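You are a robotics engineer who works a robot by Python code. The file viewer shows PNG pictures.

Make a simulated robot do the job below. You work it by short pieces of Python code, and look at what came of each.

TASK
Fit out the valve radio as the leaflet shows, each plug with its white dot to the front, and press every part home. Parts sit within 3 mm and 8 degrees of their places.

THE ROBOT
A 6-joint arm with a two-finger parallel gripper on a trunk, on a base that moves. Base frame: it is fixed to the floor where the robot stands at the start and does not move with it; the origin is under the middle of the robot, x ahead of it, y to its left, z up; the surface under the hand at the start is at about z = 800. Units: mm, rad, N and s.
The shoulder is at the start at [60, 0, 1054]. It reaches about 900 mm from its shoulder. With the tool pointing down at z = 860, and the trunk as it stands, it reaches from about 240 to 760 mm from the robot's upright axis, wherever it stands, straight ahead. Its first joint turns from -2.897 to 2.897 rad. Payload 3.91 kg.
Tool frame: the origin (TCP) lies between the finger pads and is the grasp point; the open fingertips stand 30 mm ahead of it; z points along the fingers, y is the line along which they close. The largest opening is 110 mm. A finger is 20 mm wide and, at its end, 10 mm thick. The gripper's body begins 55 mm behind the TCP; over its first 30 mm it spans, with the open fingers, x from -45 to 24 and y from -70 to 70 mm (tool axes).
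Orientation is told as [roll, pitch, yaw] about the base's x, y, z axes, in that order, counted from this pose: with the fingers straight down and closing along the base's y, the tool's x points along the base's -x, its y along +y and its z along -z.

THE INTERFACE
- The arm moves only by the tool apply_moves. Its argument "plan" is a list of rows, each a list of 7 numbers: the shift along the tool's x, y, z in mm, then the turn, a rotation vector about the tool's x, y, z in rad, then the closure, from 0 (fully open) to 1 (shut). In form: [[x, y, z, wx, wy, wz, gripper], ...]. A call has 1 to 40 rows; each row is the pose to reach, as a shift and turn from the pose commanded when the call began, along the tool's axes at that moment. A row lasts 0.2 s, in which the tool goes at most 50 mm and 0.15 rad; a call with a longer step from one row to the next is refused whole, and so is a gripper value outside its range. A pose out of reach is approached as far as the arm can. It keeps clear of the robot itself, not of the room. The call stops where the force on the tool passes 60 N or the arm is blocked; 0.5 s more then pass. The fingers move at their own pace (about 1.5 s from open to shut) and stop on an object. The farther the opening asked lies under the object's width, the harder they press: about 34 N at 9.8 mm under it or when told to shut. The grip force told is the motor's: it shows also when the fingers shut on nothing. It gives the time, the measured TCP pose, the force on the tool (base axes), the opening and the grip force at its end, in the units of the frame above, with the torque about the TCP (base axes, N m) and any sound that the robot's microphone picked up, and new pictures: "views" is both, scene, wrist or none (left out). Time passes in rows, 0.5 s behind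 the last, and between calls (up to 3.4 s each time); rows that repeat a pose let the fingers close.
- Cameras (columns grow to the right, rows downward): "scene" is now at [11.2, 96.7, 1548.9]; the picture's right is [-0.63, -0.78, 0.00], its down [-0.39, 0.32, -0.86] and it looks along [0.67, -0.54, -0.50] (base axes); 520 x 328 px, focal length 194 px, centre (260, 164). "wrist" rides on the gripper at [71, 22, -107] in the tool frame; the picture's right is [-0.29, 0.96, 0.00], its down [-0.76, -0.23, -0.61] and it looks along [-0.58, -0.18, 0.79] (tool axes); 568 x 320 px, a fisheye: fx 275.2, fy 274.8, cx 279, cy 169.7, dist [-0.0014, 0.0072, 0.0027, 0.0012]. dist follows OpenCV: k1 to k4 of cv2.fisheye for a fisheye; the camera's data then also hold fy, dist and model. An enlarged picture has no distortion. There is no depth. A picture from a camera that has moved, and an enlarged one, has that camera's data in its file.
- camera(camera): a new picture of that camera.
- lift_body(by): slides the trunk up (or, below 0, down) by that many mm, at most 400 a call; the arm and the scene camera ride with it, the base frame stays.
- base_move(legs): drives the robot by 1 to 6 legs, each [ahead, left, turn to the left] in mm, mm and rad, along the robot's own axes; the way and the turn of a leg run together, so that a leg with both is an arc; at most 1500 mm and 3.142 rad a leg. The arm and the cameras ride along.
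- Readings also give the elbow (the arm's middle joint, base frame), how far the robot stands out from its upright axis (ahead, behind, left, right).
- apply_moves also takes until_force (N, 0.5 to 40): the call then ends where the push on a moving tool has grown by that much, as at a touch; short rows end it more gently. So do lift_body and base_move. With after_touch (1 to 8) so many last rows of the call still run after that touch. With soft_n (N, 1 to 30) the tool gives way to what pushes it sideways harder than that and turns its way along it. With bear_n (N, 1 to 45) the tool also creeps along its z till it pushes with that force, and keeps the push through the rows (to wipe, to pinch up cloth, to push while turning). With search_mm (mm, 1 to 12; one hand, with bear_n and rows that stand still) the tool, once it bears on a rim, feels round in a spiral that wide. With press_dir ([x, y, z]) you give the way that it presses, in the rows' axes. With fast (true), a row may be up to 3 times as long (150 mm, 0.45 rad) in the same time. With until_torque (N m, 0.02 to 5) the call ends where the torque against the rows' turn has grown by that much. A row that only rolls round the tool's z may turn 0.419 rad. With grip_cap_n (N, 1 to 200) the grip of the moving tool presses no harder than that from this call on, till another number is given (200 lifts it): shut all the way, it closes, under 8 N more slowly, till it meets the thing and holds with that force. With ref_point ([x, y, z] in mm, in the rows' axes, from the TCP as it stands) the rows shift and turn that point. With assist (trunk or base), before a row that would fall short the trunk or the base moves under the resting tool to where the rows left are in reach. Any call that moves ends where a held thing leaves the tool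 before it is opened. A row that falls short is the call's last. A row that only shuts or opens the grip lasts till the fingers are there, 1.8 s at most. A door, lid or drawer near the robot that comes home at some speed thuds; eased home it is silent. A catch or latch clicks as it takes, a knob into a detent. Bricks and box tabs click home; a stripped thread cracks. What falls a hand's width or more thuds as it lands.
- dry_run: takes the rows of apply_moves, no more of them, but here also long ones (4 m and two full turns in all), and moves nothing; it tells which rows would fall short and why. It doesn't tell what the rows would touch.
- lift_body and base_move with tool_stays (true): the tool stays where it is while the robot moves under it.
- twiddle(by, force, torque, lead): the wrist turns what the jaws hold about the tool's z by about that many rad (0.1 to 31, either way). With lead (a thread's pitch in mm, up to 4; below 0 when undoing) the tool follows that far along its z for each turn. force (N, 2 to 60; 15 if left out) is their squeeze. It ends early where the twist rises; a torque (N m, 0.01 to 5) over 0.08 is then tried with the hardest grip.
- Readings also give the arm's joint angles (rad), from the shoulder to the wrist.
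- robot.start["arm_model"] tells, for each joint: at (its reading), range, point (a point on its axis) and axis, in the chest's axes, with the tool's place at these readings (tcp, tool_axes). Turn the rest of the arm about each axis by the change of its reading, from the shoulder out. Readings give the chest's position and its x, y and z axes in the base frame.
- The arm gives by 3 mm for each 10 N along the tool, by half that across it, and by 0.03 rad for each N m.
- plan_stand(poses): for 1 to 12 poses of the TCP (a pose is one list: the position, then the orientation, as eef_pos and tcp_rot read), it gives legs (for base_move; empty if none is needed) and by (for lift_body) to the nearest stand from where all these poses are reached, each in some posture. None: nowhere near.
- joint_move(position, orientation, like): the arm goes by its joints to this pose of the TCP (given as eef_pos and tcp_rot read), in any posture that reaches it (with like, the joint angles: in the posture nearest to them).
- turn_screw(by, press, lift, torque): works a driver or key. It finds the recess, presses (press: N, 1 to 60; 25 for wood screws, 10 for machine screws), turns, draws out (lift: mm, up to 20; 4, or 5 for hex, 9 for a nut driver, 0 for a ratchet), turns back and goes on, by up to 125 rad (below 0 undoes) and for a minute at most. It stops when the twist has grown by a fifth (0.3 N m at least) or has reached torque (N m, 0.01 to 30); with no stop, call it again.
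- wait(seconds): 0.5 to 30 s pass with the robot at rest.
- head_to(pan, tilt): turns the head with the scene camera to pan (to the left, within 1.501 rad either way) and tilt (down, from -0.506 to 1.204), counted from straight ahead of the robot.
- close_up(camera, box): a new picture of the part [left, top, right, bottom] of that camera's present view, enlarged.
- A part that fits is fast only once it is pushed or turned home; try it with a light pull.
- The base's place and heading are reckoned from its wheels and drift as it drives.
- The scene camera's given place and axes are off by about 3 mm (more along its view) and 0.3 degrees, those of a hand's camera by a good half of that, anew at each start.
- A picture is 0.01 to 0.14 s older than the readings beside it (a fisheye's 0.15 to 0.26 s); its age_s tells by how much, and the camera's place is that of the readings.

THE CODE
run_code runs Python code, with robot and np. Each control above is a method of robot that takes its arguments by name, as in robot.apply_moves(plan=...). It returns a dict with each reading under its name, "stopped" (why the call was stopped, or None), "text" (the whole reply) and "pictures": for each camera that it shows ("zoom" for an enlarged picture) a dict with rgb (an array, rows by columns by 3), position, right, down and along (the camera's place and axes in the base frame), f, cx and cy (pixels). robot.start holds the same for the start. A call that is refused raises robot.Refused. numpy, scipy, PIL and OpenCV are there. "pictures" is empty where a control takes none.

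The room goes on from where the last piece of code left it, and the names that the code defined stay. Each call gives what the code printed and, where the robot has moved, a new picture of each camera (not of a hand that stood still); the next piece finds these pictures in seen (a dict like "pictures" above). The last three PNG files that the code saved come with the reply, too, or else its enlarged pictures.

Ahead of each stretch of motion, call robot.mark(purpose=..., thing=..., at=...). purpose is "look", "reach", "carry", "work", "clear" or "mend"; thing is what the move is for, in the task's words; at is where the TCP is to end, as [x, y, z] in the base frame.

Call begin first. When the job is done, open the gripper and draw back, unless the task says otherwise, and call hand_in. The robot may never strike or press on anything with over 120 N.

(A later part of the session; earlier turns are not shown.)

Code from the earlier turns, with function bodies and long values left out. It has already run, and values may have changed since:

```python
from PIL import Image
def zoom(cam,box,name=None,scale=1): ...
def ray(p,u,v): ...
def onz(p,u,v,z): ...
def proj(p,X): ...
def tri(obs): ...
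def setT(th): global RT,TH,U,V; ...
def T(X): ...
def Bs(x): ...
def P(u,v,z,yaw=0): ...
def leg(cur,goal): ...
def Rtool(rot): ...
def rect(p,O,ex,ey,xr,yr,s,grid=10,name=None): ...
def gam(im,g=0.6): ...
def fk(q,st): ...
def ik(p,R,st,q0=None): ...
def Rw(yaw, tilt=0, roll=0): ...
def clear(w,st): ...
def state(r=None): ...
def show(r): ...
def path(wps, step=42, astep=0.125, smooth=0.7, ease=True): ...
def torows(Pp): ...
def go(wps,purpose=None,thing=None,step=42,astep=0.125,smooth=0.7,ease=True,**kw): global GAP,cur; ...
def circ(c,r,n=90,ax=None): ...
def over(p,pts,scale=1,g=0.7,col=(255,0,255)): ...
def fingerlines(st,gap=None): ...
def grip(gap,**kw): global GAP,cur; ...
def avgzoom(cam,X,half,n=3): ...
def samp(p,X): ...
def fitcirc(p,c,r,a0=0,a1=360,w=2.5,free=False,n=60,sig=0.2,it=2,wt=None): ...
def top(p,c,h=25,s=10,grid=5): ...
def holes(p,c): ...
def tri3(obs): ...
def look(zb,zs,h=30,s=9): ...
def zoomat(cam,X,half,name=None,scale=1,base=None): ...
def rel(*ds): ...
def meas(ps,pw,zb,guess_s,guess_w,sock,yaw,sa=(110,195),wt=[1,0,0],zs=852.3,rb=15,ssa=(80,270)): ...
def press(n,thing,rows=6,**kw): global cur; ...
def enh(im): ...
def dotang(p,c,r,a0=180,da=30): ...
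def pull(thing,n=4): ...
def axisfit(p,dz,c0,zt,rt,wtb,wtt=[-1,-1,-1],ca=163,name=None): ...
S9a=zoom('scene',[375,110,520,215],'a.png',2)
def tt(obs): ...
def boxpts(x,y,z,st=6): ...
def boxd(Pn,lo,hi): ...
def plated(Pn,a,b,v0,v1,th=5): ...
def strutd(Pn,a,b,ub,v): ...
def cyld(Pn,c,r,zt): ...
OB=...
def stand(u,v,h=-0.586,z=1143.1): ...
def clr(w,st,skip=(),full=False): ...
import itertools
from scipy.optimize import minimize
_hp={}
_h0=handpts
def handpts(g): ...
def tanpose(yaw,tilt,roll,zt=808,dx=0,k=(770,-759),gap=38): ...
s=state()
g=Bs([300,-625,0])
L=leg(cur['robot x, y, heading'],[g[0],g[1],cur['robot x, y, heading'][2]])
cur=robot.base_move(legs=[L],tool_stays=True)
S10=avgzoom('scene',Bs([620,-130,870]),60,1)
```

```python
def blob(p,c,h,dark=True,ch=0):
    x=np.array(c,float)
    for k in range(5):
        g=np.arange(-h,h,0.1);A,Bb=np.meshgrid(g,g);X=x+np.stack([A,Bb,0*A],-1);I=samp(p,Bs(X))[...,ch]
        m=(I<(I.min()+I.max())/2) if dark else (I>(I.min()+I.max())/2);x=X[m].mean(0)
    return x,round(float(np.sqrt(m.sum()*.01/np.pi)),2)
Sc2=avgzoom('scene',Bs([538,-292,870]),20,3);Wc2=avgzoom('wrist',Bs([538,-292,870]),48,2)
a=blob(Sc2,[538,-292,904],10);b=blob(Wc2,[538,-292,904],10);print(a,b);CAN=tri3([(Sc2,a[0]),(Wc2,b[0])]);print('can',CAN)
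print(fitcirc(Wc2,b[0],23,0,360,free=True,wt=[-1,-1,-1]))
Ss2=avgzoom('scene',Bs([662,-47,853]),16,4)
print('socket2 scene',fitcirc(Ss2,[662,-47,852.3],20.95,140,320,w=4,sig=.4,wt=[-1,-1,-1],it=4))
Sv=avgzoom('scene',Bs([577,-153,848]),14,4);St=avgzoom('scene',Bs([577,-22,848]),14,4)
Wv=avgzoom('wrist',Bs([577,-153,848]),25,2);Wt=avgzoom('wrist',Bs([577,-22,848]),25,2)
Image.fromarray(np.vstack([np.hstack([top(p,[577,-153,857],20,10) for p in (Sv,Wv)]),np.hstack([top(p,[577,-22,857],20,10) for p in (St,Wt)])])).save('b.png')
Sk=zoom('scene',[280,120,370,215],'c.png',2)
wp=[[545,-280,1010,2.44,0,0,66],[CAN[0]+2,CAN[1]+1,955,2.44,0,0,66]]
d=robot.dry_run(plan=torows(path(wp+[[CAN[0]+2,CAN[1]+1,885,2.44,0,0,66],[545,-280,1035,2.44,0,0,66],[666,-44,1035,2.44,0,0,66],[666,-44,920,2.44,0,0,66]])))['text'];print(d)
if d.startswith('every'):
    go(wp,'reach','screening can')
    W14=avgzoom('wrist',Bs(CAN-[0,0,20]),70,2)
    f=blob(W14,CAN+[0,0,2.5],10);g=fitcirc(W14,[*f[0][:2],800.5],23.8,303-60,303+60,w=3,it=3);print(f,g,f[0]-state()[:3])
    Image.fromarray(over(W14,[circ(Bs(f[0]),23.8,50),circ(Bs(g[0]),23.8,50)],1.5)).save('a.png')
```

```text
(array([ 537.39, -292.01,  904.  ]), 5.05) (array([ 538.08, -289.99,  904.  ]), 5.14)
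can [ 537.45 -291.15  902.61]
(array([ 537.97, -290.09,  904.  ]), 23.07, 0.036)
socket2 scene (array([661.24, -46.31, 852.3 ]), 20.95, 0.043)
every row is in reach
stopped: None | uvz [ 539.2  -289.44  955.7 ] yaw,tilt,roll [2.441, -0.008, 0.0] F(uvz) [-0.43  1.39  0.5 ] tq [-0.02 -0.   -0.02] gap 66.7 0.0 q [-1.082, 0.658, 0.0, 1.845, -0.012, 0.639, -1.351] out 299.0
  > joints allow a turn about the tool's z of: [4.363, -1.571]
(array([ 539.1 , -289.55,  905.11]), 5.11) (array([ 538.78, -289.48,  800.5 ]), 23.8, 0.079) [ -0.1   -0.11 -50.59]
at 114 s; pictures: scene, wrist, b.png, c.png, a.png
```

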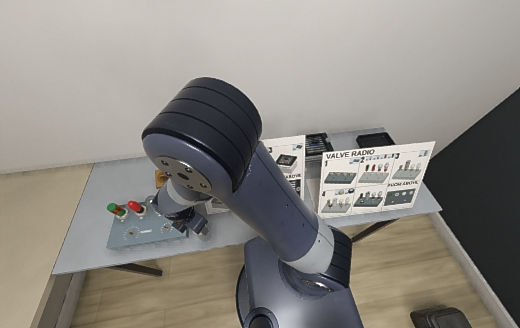

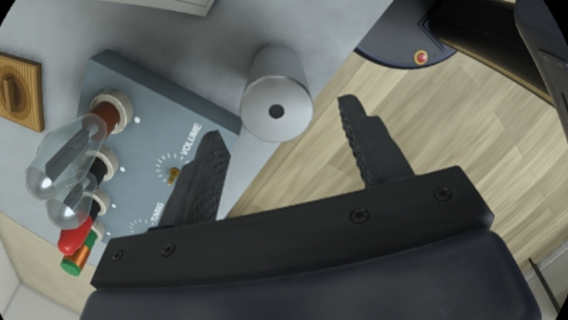

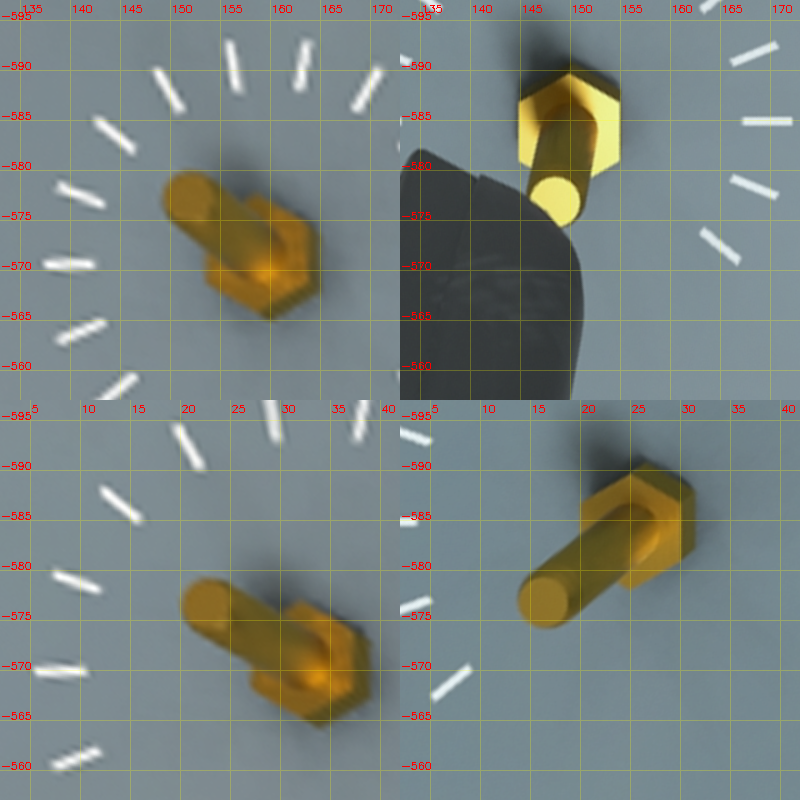

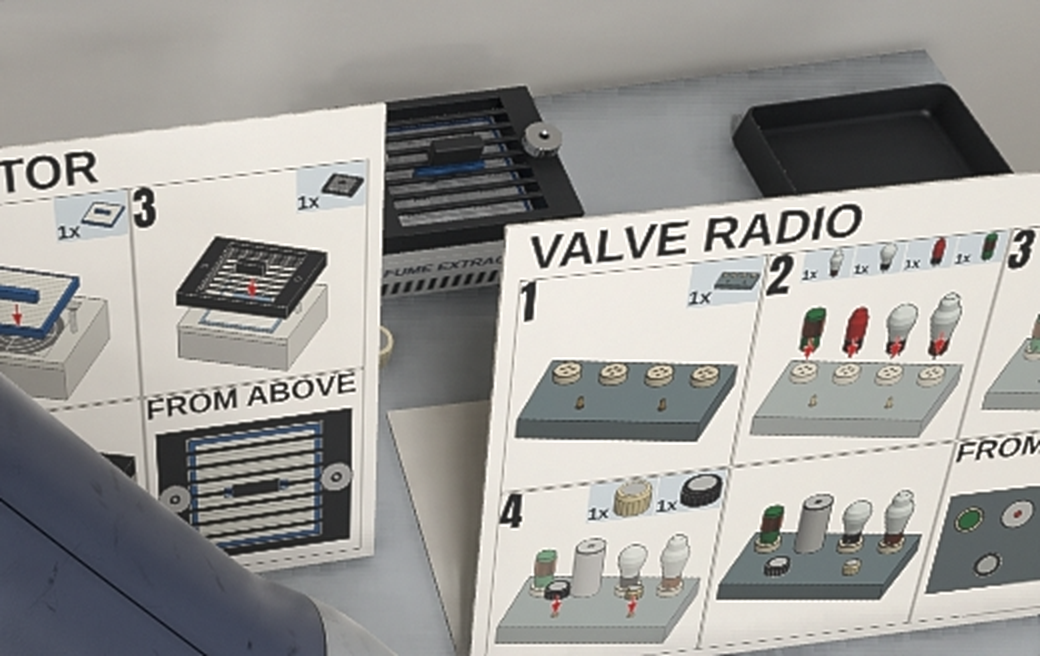

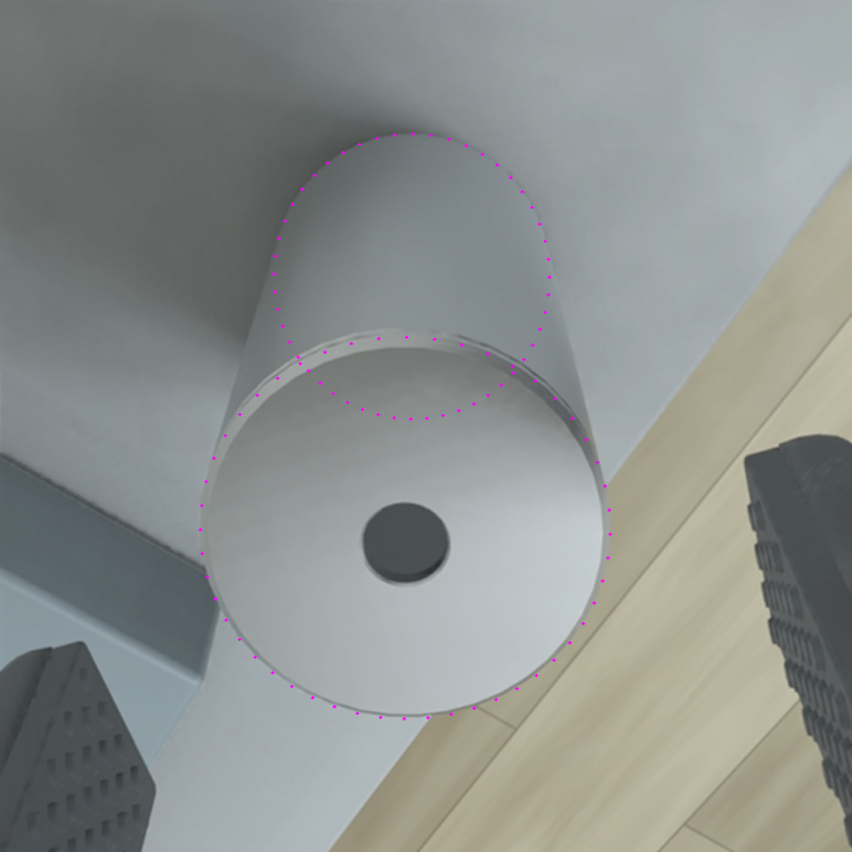

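```python
go(rel([.7,.8,-30,0,.008],[.7,.8,-70.5,0,.008,0,-6]),'reach','screening can',step=28)
G1=zoom('wrist',[180,50,380,230]);G1st=cur
print(blob(G1,CAN+[2,2,2.5],10)[0]-state()[:3],fitcirc(G1,[539,-289.5,800.5],23.8,303-60,303+60,w=3,it=3)[0]-state()[:3])
if np.linalg.norm(cur['ft_force'])<3:
    grip(0,grip_cap_n=30)
    G2=zoom('wrist',[180,50,380,230]);G2st=cur;s=state()
    a=blob(G2,CAN+[2,2,2.5],10)[0]-s[:3];b=fitcirc(G2,[539,-289.5,800.5],23.8,303-60,303+60,w=3,it=3)[0]-s[:3];print(a,b)
    y_,t_,r_=s[3:6]
    if 42<cur['finger_gap']<50:
        wp=[[s[0],s[1],975,y_,t_,r_,0],[565,-190,1030,y_,t_,r_,0],[600,-70,1042,y_,t_,r_,0],[663.5,-43,1042,y_,t_,r_,0],[663.5,-43,1028,y_,t_,r_,0]]
        go(wp,'carry','screening can',smooth=.5)
        G3=zoom('wrist',[180,0,380,200]);G3st=cur
        ps=avgzoom('scene',Bs([662,-46,920]),34,3)
        Image.fromarray(np.hstack([gam(G2['rgb']),gam(G3['rgb'])])).save('a.png');Image.fromarray(ps['rgb']).resize((1040,656),Image.BICUBIC).save('b.png')
```

```text
stopped: None | uvz [ 541.68 -288.3   885.1 ] yaw,tilt,roll [2.44, 0.004, 0.0] F(uvz) [-0.02  0.58  0.  ] tq [ 0.01 -0.03  0.  ] gap 59.6 0.1 q [-1.077, 0.852, 0.0, 1.831, 0.012, 0.456, -1.375] out 300.0
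  > joints allow a turn about the tool's z of: [4.363, -1.571]
[ 0.56 -5.98 20.01] [ -1.96  -1.58 -84.6 ]
stopped: None | uvz [ 541.7  -288.52  885.5 ] yaw,tilt,roll [2.44, 0.003, 0.002] F(uvz) [0.12 0.55 2.  ] tq [ 0.05 -0.02  0.  ] gap 46.3 29.8 q [-1.075, 0.85, 0.0, 1.831, 0.01, 0.459, -1.375] out 301.0
  > mean force: [-0.65, -0.02, 0.71]
  > joints allow a turn about the tool's z of: [4.363, -1.571]
[-1.36 -6.36 19.61] [ -2.7   -1.85 -85.  ]
stopped: None | uvz [ 662.07  -42.88 1028.4 ] yaw,tilt,roll [2.44, 0.003, 0.002] F(uvz) [-0.73 -0.72 -0.3 ] tq [-0.02 -0.04  0.01] gap 46.3 29.2 q [-1.093, 1.159, 0.0, 0.565, 0.005, 1.417, -1.351] out 421.0
  > joints allow a turn about the tool's z of: [4.363, -1.571]
at 119 s; pictures: scene, wrist, a.png, b.png
```

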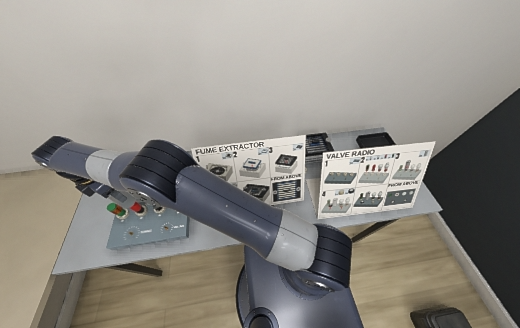

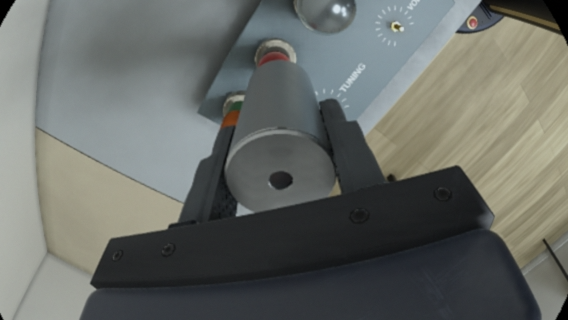

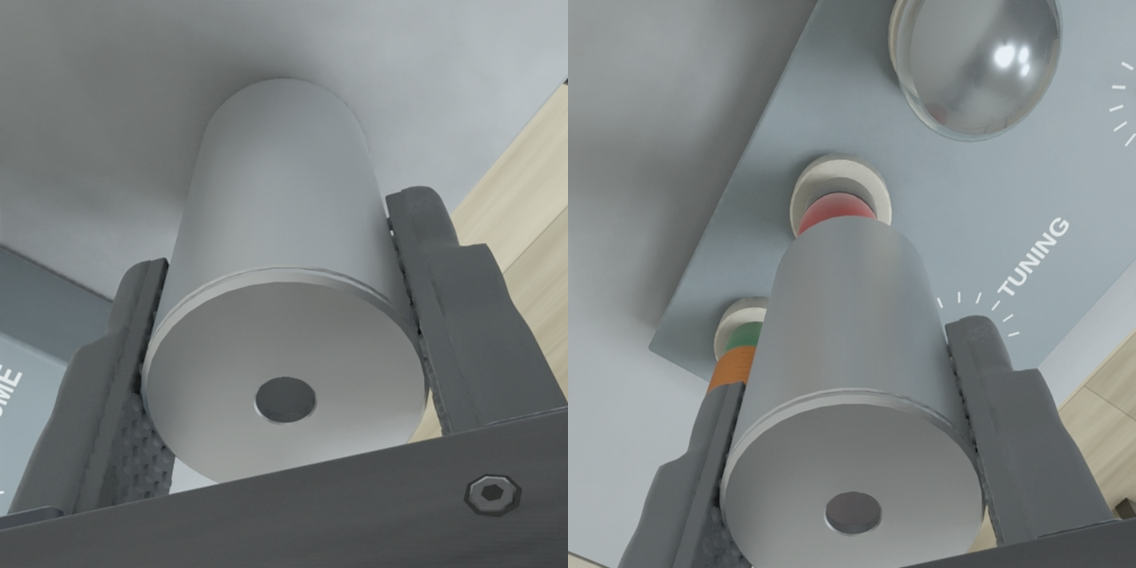

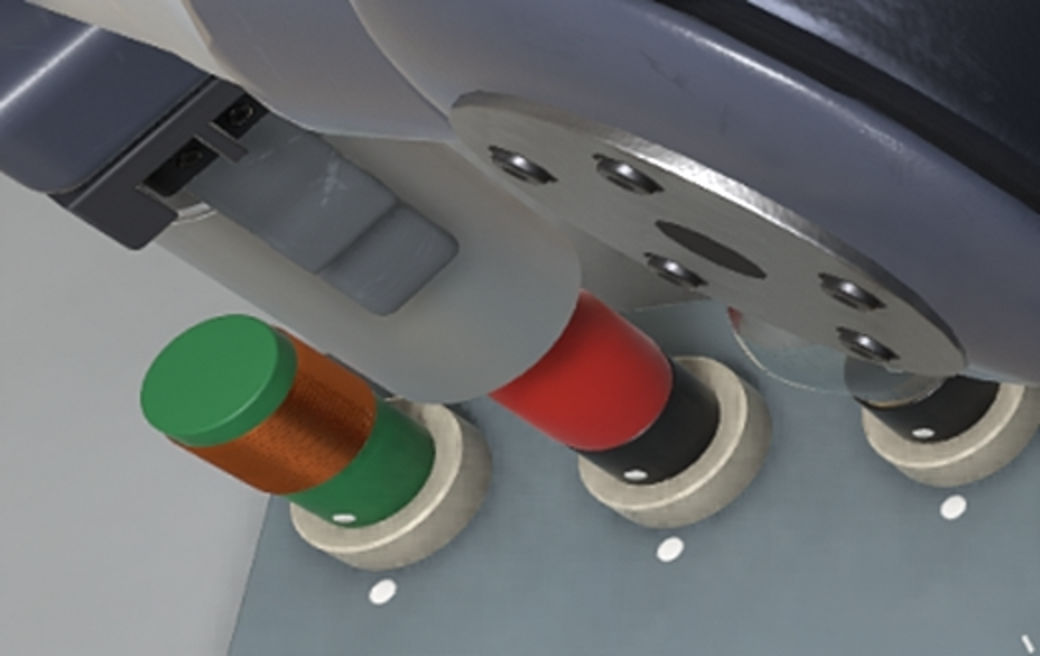

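```python
def meascan():
    s=state();zb=s[2]-88
    ps=avgzoom('scene',Bs([662,-46,(zb+850)/2]),14+abs(zb-850)*.12,4);pw=avgzoom('wrist',Bs([s[0],s[1],zb]),50,2)
    bs=fitcirc(ps,[s[0]-5,s[1]-5,zb],23.5,165,295,w=4,sig=.4,it=4);bw=fitcirc(pw,[s[0]-3,s[1]-1,zb],24.1,303-70,303+70,w=3,it=3)
    ss=fitcirc(ps,[661.2,-46.3,852.3],20.95,150,310,w=1.5,sig=.4,wt=[-1,-1,-1],it=3);sw=fitcirc(pw,[662.5,-43,852.3],21.3,303-80,303+80,w=3.5,wt=[-1,-1,-1],it=4)
    print(bs,bw);print(ss,sw)
    Xb=tri3([(ps,bs[0]),(pw,bw[0])]);Xs=tri3([(ps,ss[0]),(pw,sw[0])]);print('can',Xb,'socket',Xs,'to go',Xs-Xb)
    a=over(ps,[circ(Bs(bs[0]),bs[1],40),circ(Bs(ss[0]),ss[1],40)],568/328);b=over(pw,[circ(Bs(bw[0]),bw[1],40),circ(Bs(sw[0]),sw[1],40)],1)
    Image.fromarray(np.hstack([a[:568],b])).save('b.png');return Xs-Xb
d=meascan()
s=state()
print('top',fitcirc(G3,s[:3]+[-2,-1.5,19.6],22.8,303-110,303+110,wt=[1,1,1],w=1.5,free=True)[0]-s[:3],fitcirc(G1,state(G1st)[:3]+[-2,-1.5,20],22.8,303-110,303+110,wt=[1,1,1],w=1.5,free=True)[0]-state(G1st)[:3])
print('bottom',fitcirc(G3,s[:3]+[-2,-1.5,-85],23.8,303-60,303+60,w=3,it=3)[0]-s[:3])
```

```text
(array([658.14, -47.24, 940.4 ]), 23.5, 0.042) (array([660.13, -43.37, 940.4 ]), 24.1, 0.047)
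(array([661.02, -46.2 , 852.3 ]), 20.95, 0.043) (array([663.84, -41.97, 852.3 ]), 21.3, 0.038)
can [659.87 -43.38 936.63] socket [663.52 -41.54 846.11] to go [  3.65   1.84 -90.52]
top [-1.27 -1.22 19.6 ] [-1.77 -1.88 20.  ]
bottom [ -1.35  -1.35 -85.  ]
at 119 s; pictures: b.png
```

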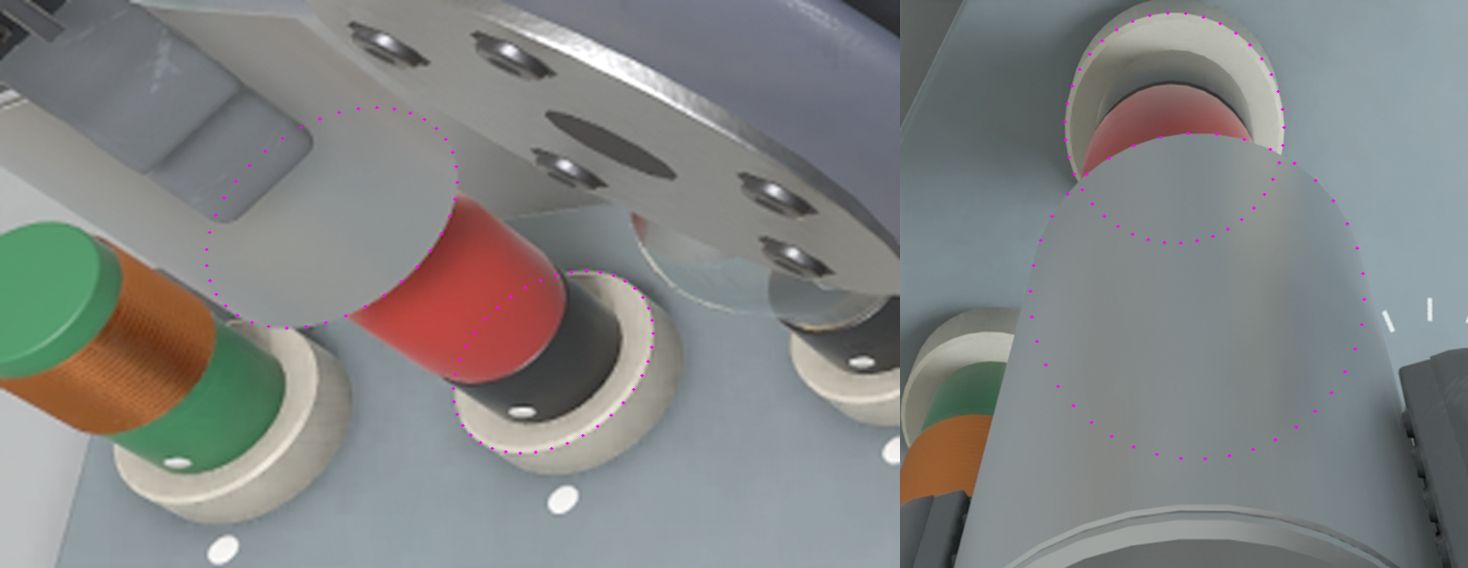

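```python
go(rel([3.4,1.6,-6],[3.4,1.6,-80]),'carry','screening can',step=5,until_force=5)
d=meascan()
```

```text
stopped: None | uvz [665.45 -40.19 948.8 ] yaw,tilt,roll [2.44, 0.003, 0.002] F(uvz) [-0.03 -0.86 -0.4 ] tq [-0.01  0.01  0.  ] gap 46.3 29.3 q [-1.089, 1.271, 0.0, 0.588, 0.005, 1.283, -1.354] out 425.0
  > joints allow a turn about the tool's z of: [4.363, -1.571]
(array([660.34, -47.65, 860.8 ]), 23.5, 0.241) (array([663.59, -41.97, 860.8 ]), 24.1, 0.058)
(array([661.13, -46.3 , 852.3 ]), 20.95, 0.113) (array([665.35, -44.71, 852.3 ]), 21.3, 0.27)
can [663.03 -41.91 854.58] socket [664.08 -42.83 846.17] to go [ 1.05 -0.93 -8.41]
at 123 s; pictures: scene, wrist, b.png
```

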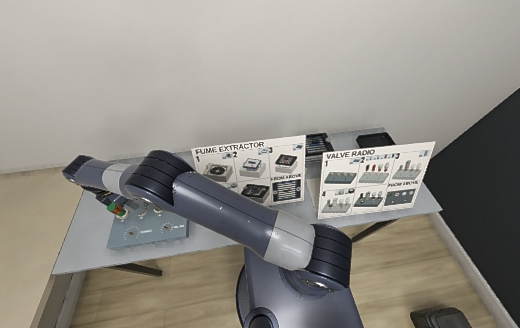

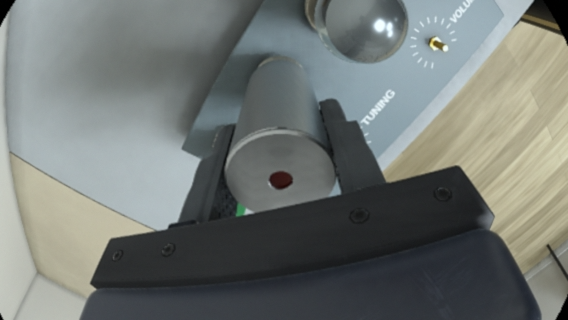

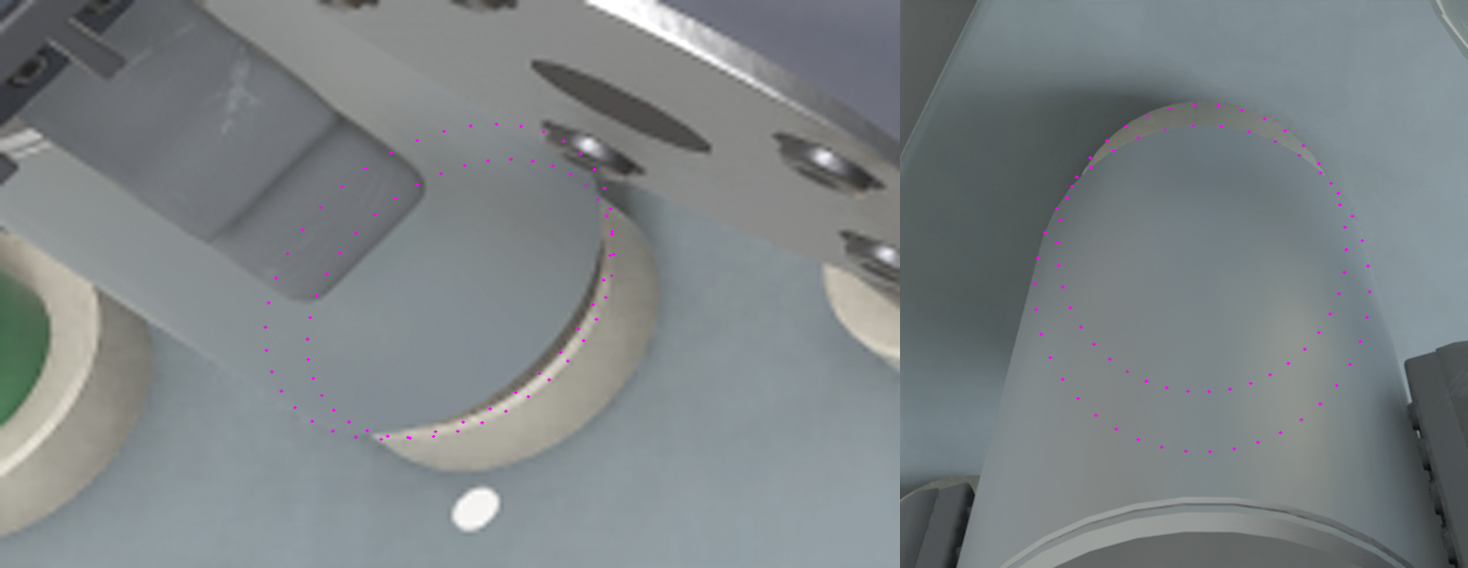

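```python
s=state();zb=s[2]-88
ps=avgzoom('scene',Bs([662,-46,852]),12,6);pw=avgzoom('wrist',Bs([s[0],s[1],zb]),40,2)
bs=fitcirc(ps,[661.2,-46.2,zb],23.5,195,275,w=1.2,sig=.3,it=2,wt=[0,0,-1]);sw=fitcirc(pw,[663.6,-42,837],21.3,303-45,303+45,w=2,wt=[-1,0,0],it=3);bw=fitcirc(pw,[663.6,-42,zb],24.1,303-70,303+70,w=1.5,it=3)
print(bs,bw,sw)
Image.fromarray(np.hstack([top(ps,[661.2,-46.2,zb],30,9),top(pw,[663.6,-42,zb],30,9)])).save('a.png')
ls=np.array([-np.sin(np.radians(231)),np.cos(np.radians(231))]);lw=np.array([-np.sin(np.radians(303)),np.cos(np.radians(303))])
e=np.linalg.solve(np.array([ls,lw]),[ls@(np.array([661.1,-46.28])-bs[0][:2]),lw@(sw[0][:2]-bw[0][:2])]);print('to go',e)
if np.linalg.norm(e)<1.2:
    go(rel([*e*.7,-2],[*e*.7,-26]),'carry','screening can',step=2,until_force=5)
    zoomat('scene',Bs([662,-46,852]),16,'b.png',2)
```

```text
(array([661.45, -45.99, 860.8 ]), 23.5, 0.044) (array([663.61, -41.97, 860.8 ]), 24.1, 0.04) (array([663.38, -42.02, 837.  ]), 21.3, 0.044)
to go [-0.19 -0.1 ]
stopped: stopped in row 15: the force on the tool changed by as much as was asked; the commanded pose now lies on the row's line, as far along as the tool got | uvz [664.44 -41.57 926.1 ] yaw,tilt,roll [2.44, 0.003, 0.002] F(uvz) [-1.5  0.1 -0.4] tq [ 0.06 -0.01  0.01] gap 46.3 28.9 q [-1.089, 1.304, 0.0, 0.59, 0.005, 1.244, -1.354] out 425.0
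  > joints allow a turn about the tool's z of: [4.363, -1.571]
  > heard: snap
  > stopped in row 15: the force on the tool changed by as much as was asked; the commanded pose now lies on the row's line, as far along as the tool got
at 126 s; pictures: scene, wrist, a.png, b.png
```

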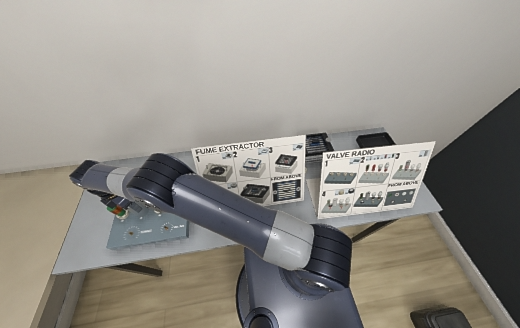

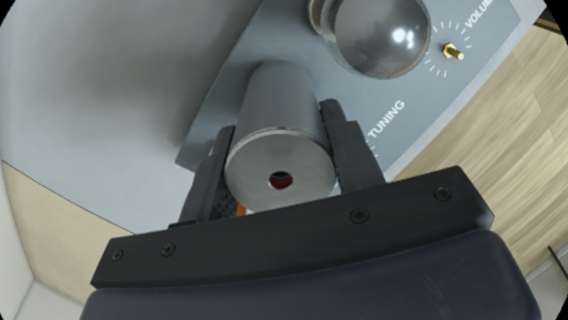

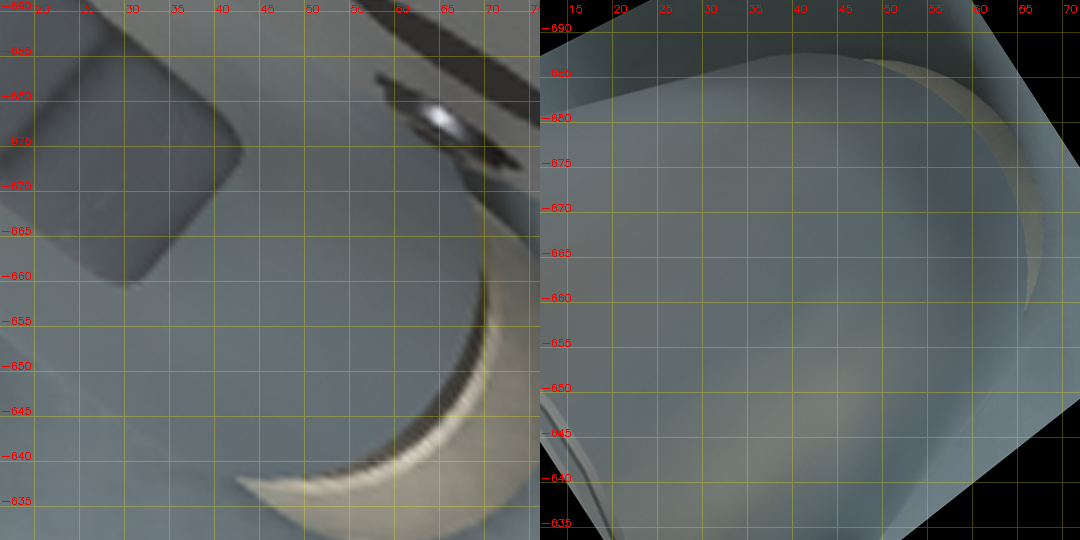

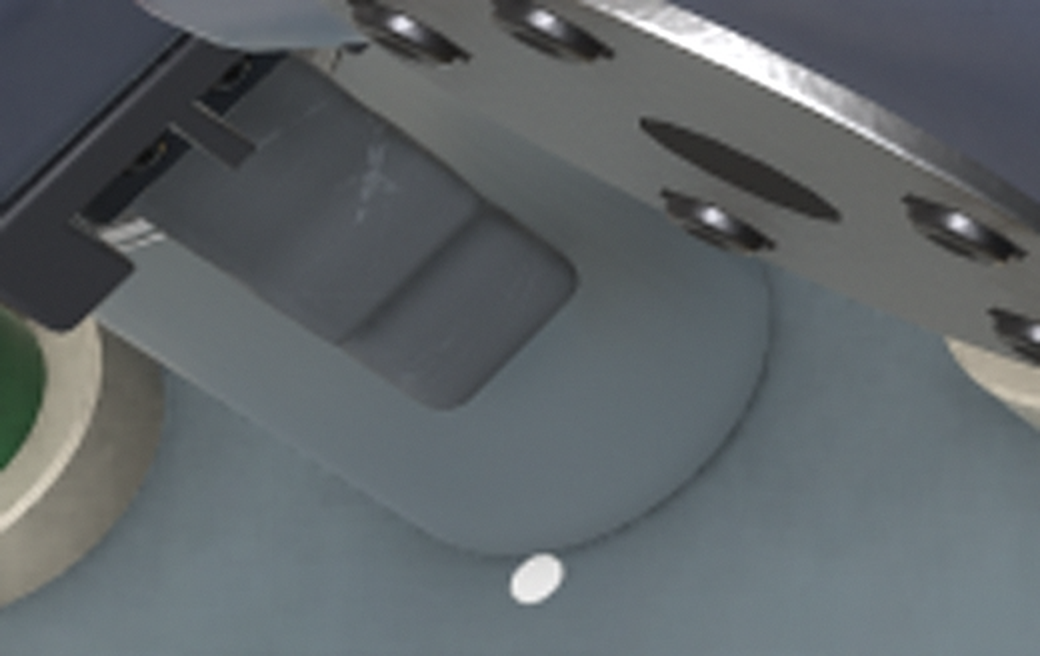

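```python
press(16,'screening can',rows=3,dz=0.5)
def pull(thing,n=4,k=0.35):
    z0=state()[2];F=T(cur['ft_force']);go(rel([0,0,(F[2]+n)*k]),'work',thing,step=4);print('rose',state()[2]-z0)
pull('screening can',4)
```

```text
stopped: None | uvz [664.39 -41.48 926.1 ] yaw,tilt,roll [2.439, 0.003, 0.0] F(uvz) [-3.4  -5.58 19.3 ] tq [-0.05  0.05 -0.03] gap 46.3 28.6 q [-1.089, 1.312, 0.0, 0.578, 0.005, 1.25, -1.354] out 425.0
  > mean force: [-3.21, -0.99, 11.71]
  > joints allow a turn about the tool's z of: [4.363, -1.571]
stopped: None | uvz [664.44 -41.57 926.1 ] yaw,tilt,roll [2.439, 0.003, 0.0] F(uvz) [-0.77 -2.66  1.  ] tq [ 0.11 -0.06 -0.06] gap 46.3 28.9 q [-1.089, 1.306, 0.0, 0.59, 0.005, 1.244, -1.353] out 425.0
  > joints allow a turn about the tool's z of: [4.363, -1.571]
rose 0.0
at 128 s; pictures: scene, wrist
```

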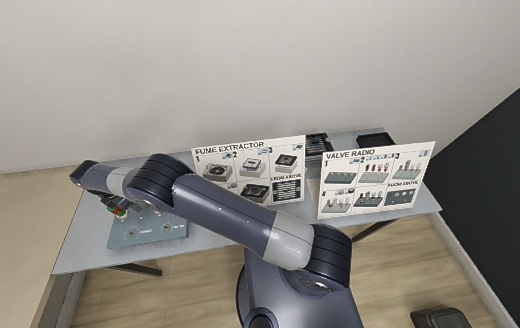

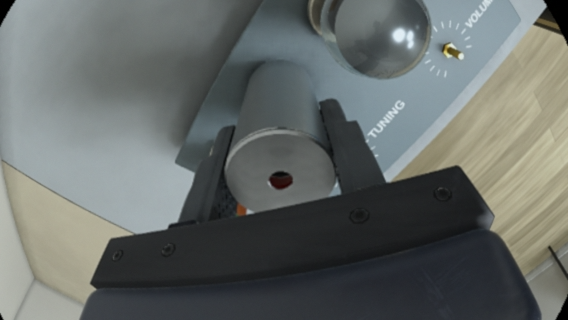

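```python
pull('screening can',4,.4)
def pathclr(wp,skip=(),**kw):
    Pp=path(wp,**kw);cs=[clr(w,cur,skip) for w in Pp];i=int(np.argmin([c[0] for c in cs]));d=robot.dry_run(plan=torows(Pp))['text']
    print(len(Pp),'rows; min clearance',cs[i],Pp[i][:4],[c[0] for c in cs],d);return cs[i][0],d.startswith('every')
print('leaf1 tr',tt([(Sk,386/2,103/2),(S9a,210/2,87/2)]),'leaf2 tl',tt([(Sk,505/2,226/2),(S9a,350/2,188/2)]),T(onz(Sk,386/2,103/2,1067)),T(onz(Sk,505/2,226/2,1068)))
print('extr',[T(onz(Sk,a/2,b/2,877)) for a,b in ((584,212),(527,86),(386,236))])
s=state()
wp=[[s[0],s[1],1010,2.44,0,0,58],[760,-130,1040,2.0,0,0,54],[880,-270,1050,1.571,0,0,52],[888,-660,1040,1.571,0,0,52],[897,-705,980,1.571,0,0,52],[897,-705,900,1.571,0,0,52]]
pathclr(wp,skip=('red',))
```

```text
stopped: None | uvz [664.44 -41.57 926.1 ] yaw,tilt,roll [2.439, 0.003, 0.0] F(uvz) [-2.14 -0.93 -3.6 ] tq [ 0.07 -0.05 -0.03] gap 46.3 29.0 q [-1.089, 1.302, 0.0, 0.593, 0.005, 1.243, -1.354] out 425.0
  > joints allow a turn about the tool's z of: [4.363, -1.571]
rose 0.0
leaf1 tr (array([ 769.2 , -717.32, 1069.77]), [0.07, 0.07]) leaf2 tl (array([ 677.97, -751.07, 1073.37]), [0.13, 0.13]) [ 771.48 -718.55 1067.  ] [ 681.53 -753.83 1068.  ]
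extr [array([ 817.04, -910.72,  877.  ]), array([ 935.28, -911.82,  877.  ]), array([ 817.53, -770.59,  877.  ])]
27 rows; min clearance (25.3, 'finger', 'rnd') [664.75 -41.86 981.61   2.44] [30.0, 28.4, 25.3, 33.3, 43.2, 52.2, 60.8, 69.5, 83.2, 77.2, 57.3, 50.4, 51.0, 47.9, 46.9, 46.1, 45.3, 44.4, 43.6, 42.8, 41.9, 40.2, 36.9, 33.4, 32.1, 32.0, 32.0] every row is in reach
at 129 s; pictures: scene, wrist
```

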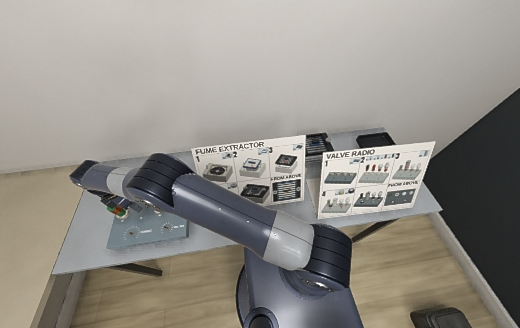

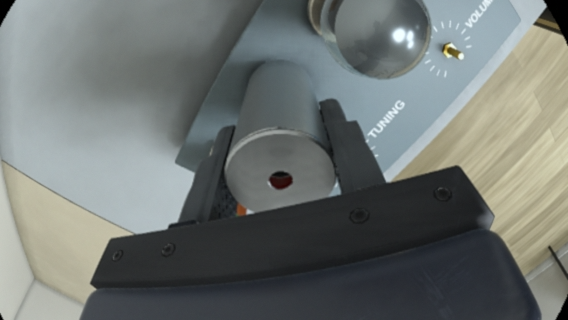

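```python
s=state()
robot.mark(purpose='clear',thing='screening can',at=[float(x) for x in Bs([s[0],s[1],1000])])
grip(60)
go(rel([0,0,74]),step=35)
wp=[[760,-125,1045,2.0,0,0,54],[880,-270,1050,1.571,0,0,52],[888,-660,1040,1.571,0,0,52],[897,-704,980,1.571,0,0,52],[897,-704,895,1.571,0,0,52]]
c,ok=pathclr(wp)
if ok and c>20:
    go(wp,'reach','black knob')
    K1=avgzoom('wrist',Bs([897,-705,812]),45,2);K1st=cur
    f=fitcirc(K1,[897,-705,822],12,0,360,w=5,wt=[-1,-1,-1],free=True,it=4);print(f,f[0]-state()[:3])
    Image.fromarray(over(K1,[circ(Bs(f[0]),f[1],40),circ(Bs([*f[0][:2],800.5]),18,40)],1.5)).save('a.png')
    K1w=zoom('wrist',[330,0,568,200],'b.png',2)
    zoom('scene',[240,60,360,190],'c.png',2)
```

```text
stopped: None | uvz [664.17 -41.15 927.2 ] yaw,tilt,roll [2.439, 0.003, 0.0] F(uvz) [ 0.5  -0.39  0.8 ] tq [ 0.03  0.02 -0.02] gap 60.3 0.1 q [-1.087, 1.302, 0.0, 0.59, 0.003, 1.246, -1.354] out 425.0
  > mean force: [-1.05, -0.01, -1.38]
  > joints allow a turn about the tool's z of: [4.363, -1.571]
stopped: None | uvz [ 666.5  -40.7 1001.8] yaw,tilt,roll [2.439, 0.003, 0.002] F(uvz) [-0.29 -1.02 -0.9 ] tq [ 0.03  0.02 -0.03] gap 60.3 0.1 q [-1.087, 1.201, 0.0, 0.567, 0.003, 1.374, -1.353] out 425.0
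  > joints allow a turn about the tool's z of: [4.363, -1.571]
23 rows; min clearance (32.0, 'body', 'wall') [ 896.99 -703.96  907.35    1.57] [33.0, 47.9, 60.0, 71.6, 84.0, 81.4, 62.3, 51.5, 52.0, 48.0, 47.0, 46.2, 45.3, 44.5, 43.6, 42.8, 41.9, 40.2, 36.6, 33.3, 32.1, 32.0, 32.0] every row is in reach
stopped: None | uvz [ 895.81 -704.01  892.2 ] yaw,tilt,roll [1.57, 0.006, 0.002] F(uvz) [-0.08  0.31  0.9 ] tq [-0.01 -0.02 -0.02] gap 53.2 0.0 q [0.157, 1.08, 0.0, 1.206, 0.009, 0.857, -1.737] out 651.0
  > joints allow a turn about the tool's z of: [4.712, -1.222]
(array([ 898.75, -704.13,  822.  ]), 14.68, 0.005) [  2.94  -0.12 -70.2 ]
at 136 s; pictures: scene, wrist, a.png, b.png, c.png
```

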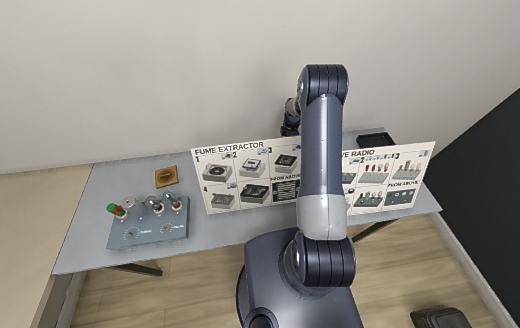

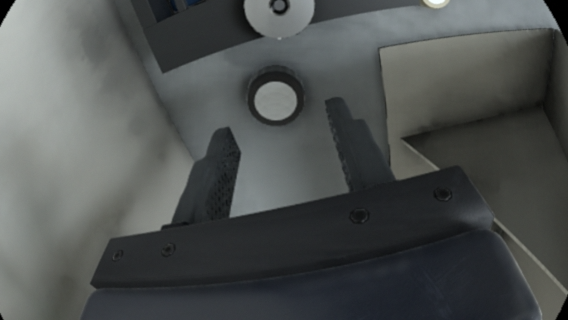

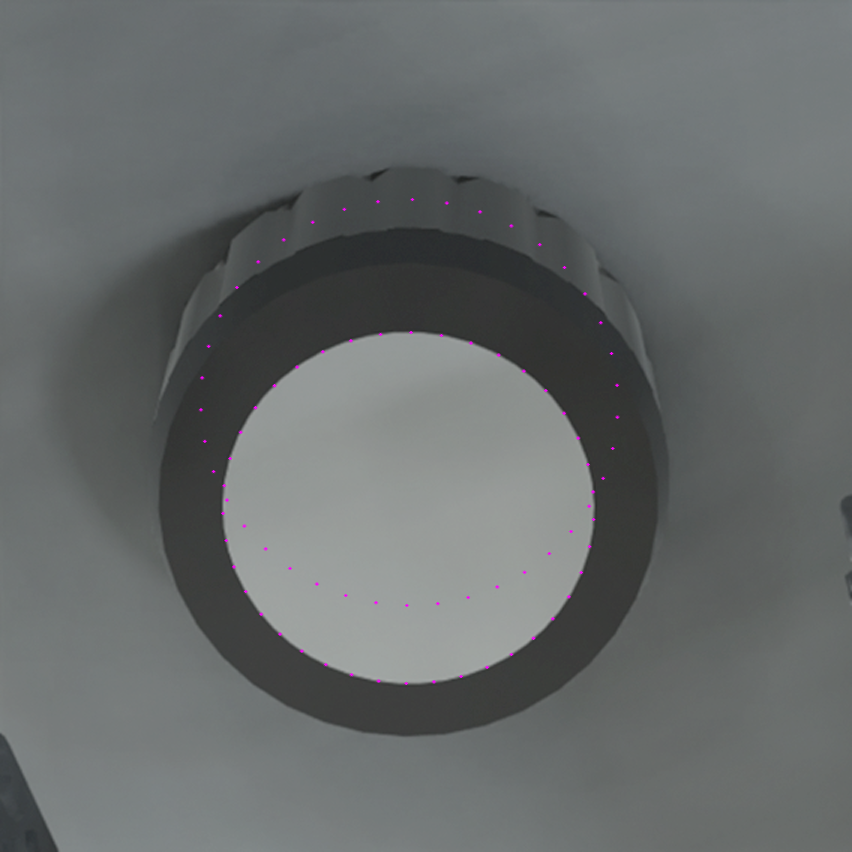

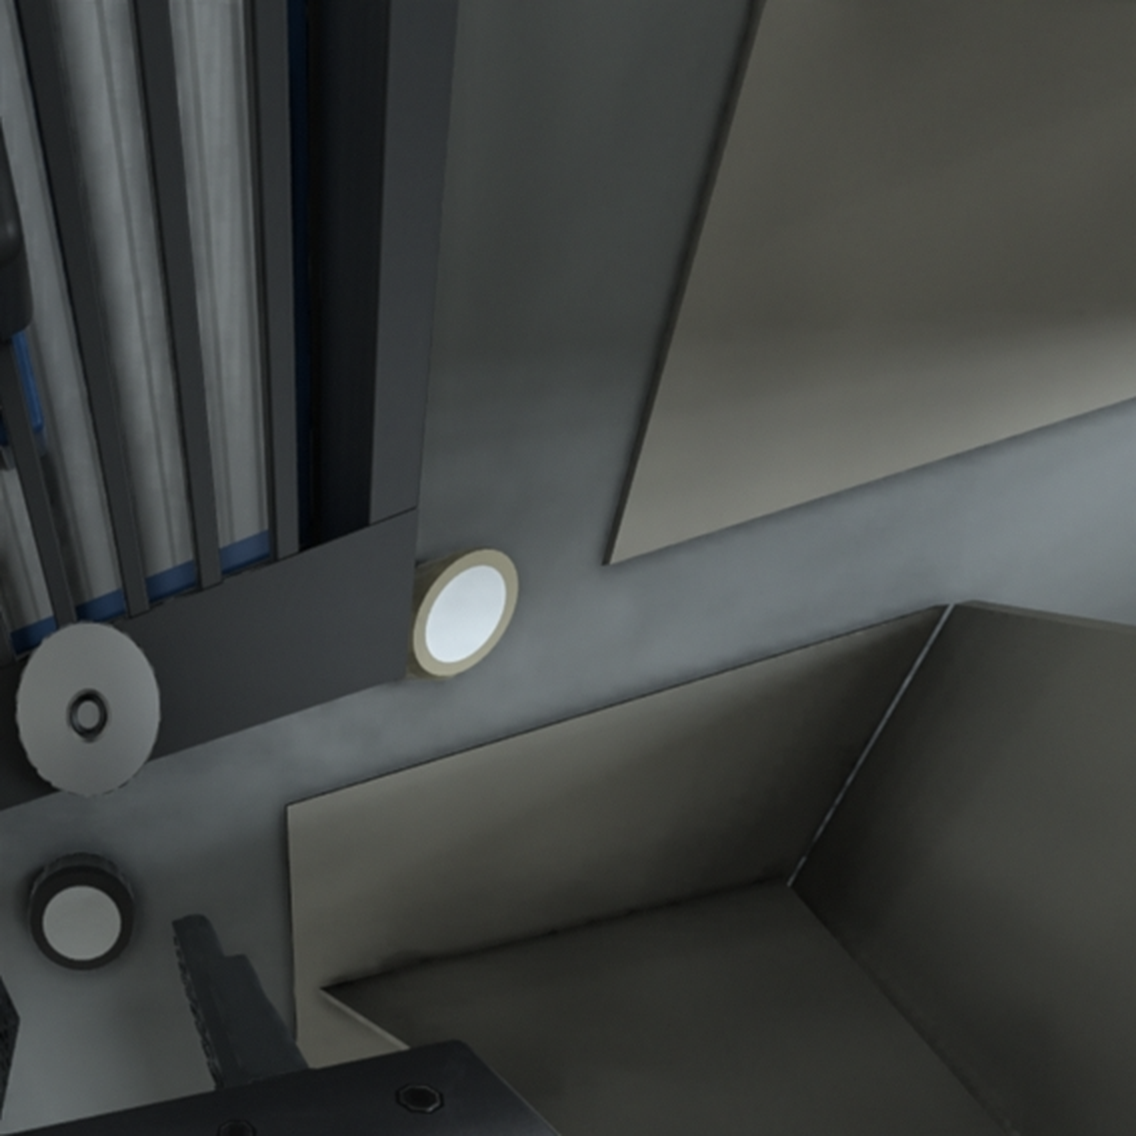

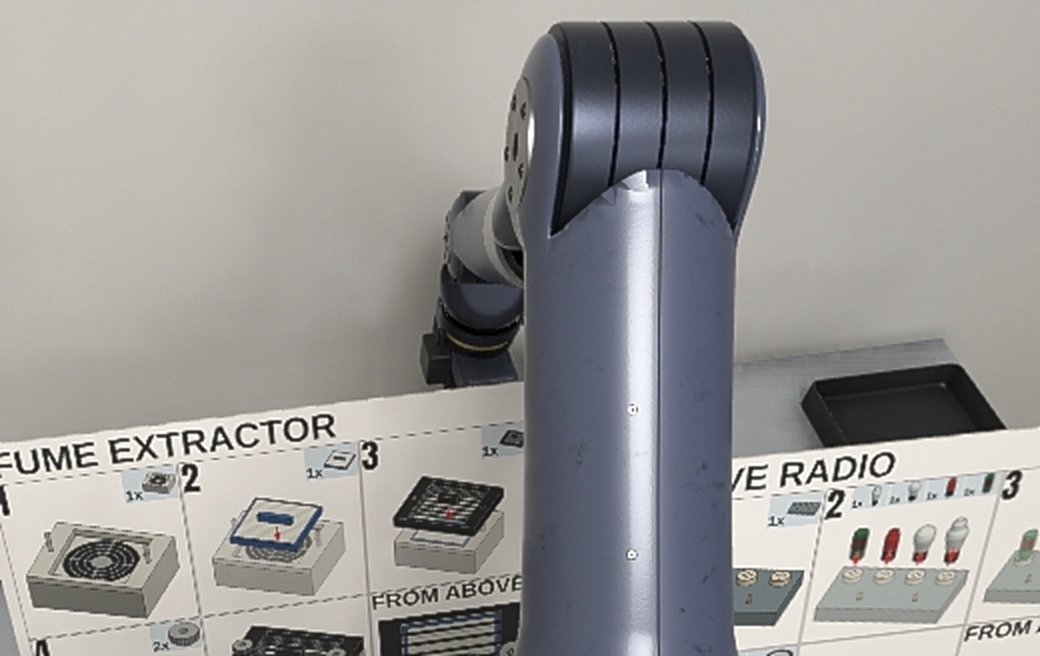

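```python
print('tan',T(onz(K1w,465/2,613/2,822)),'extr corner',T(onz(K1w,406/2,679/2,879)),'foot1',T(onz(K1w,288/2,805/2,803)),'foot2',T(onz(K1w,608/2,564/2,803)),'leaf1 br',T(onz(K1w,955/2,603/2,803)))
go(rel([4,0,-25,0,-.004,0,4],[4,0,-58,0,-.004,0,4]),'reach','black knob',step=20)
K2=avgzoom('wrist',Bs([898,-704,812]),60,2);K2st=cur
f=fitcirc(K2,[899,-704,822],14.7,0,360,w=3,wt=[-1,-1,-1],free=True,it=4);e=f[0]-state()[:3];print(f,e)
if abs(e[0]+1.2)<3 and abs(e[1])<3 and np.linalg.norm(cur['ft_force'])<3:
    grip(0,grip_cap_n=34)
    K3=avgzoom('wrist',Bs([898,-704,812]),60,2);K3st=cur
    f=fitcirc(K3,[899,-704,822],14.7,0,360,w=3,wt=[-1,-1,-1],free=True,it=4);print(f,f[0]-state()[:3])
    go(rel([0,0,70]),'carry','black knob',step=25);dz=state()[2]-state(K3st)[2]
    K4=avgzoom('wrist',Bs([898,-704,812+dz]),60,2);K4st=cur
    f=fitcirc(K4,[899,-704,822+dz],14.7,0,360,w=3,wt=[-1,-1,-1],free=True,it=4);print(f,f[0]-state()[:3])
    Image.fromarray(np.hstack([gam(p['rgb']) for p in (K2,K3,K4)])).save('a.png')
```

```text
tan [ 772.89 -759.04  822.  ] extr corner [ 815.44 -757.83  879.  ] foot1 [ 815.33 -718.27  803.  ] foot2 [ 724.17 -756.64  803.  ] leaf1 br [ 621.78 -717.02  803.  ]
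stopped: None | uvz [ 900.8  -704.32  834.6 ] yaw,tilt,roll [1.571, -0.0, 0.002] F(uvz) [-0.7 -1.3  0.1] tq [ 0.02 -0.02  0.01] gap 55.9 0.0 q [0.152, 1.208, 0.0, 1.157, 0.0, 0.777, -1.724] out 655.0
  > joints allow a turn about the tool's z of: [4.712, -1.222]
(array([ 898.43, -702.95,  822.  ]), 14.53, 0.492) [ -2.37   1.38 -12.6 ]
stopped: None | uvz [ 900.83 -704.55  834.4 ] yaw,tilt,roll [1.571, -0.0, 0.003] F(uvz) [ 0.78  0.27 -0.1 ] tq [-0.04 -0.01  0.  ] gap 0.0 26.3 q [0.152, 1.21, 0.0, 1.154, 0.0, 0.78, -1.724] out 655.0
  > mean force: [0.05, -0.07, 0.05]
  > joints allow a turn about the tool's z of: [4.712, -1.222]
(array([ 899.3 , -703.68,  822.  ]), 14.18, 0.502) [ -1.53   0.86 -12.4 ]
stopped: None | uvz [ 900.52 -704.63  903.3 ] yaw,tilt,roll [1.571, -0.0, 0.003] F(uvz) [-0.11  0.17 -0.6 ] tq [-0.01 -0.04  0.01] gap 0.0 26.5 q [0.154, 1.065, 0.0, 1.192, 0.0, 0.887, -1.726] out 655.0
  > joints allow a turn about the tool's z of: [4.712, -1.222]
(array([ 899.56, -704.26,  890.9 ]), 14.64, 0.54) [ -0.96   0.37 -12.4 ]
at 140 s; pictures: scene, wrist, a.png
```

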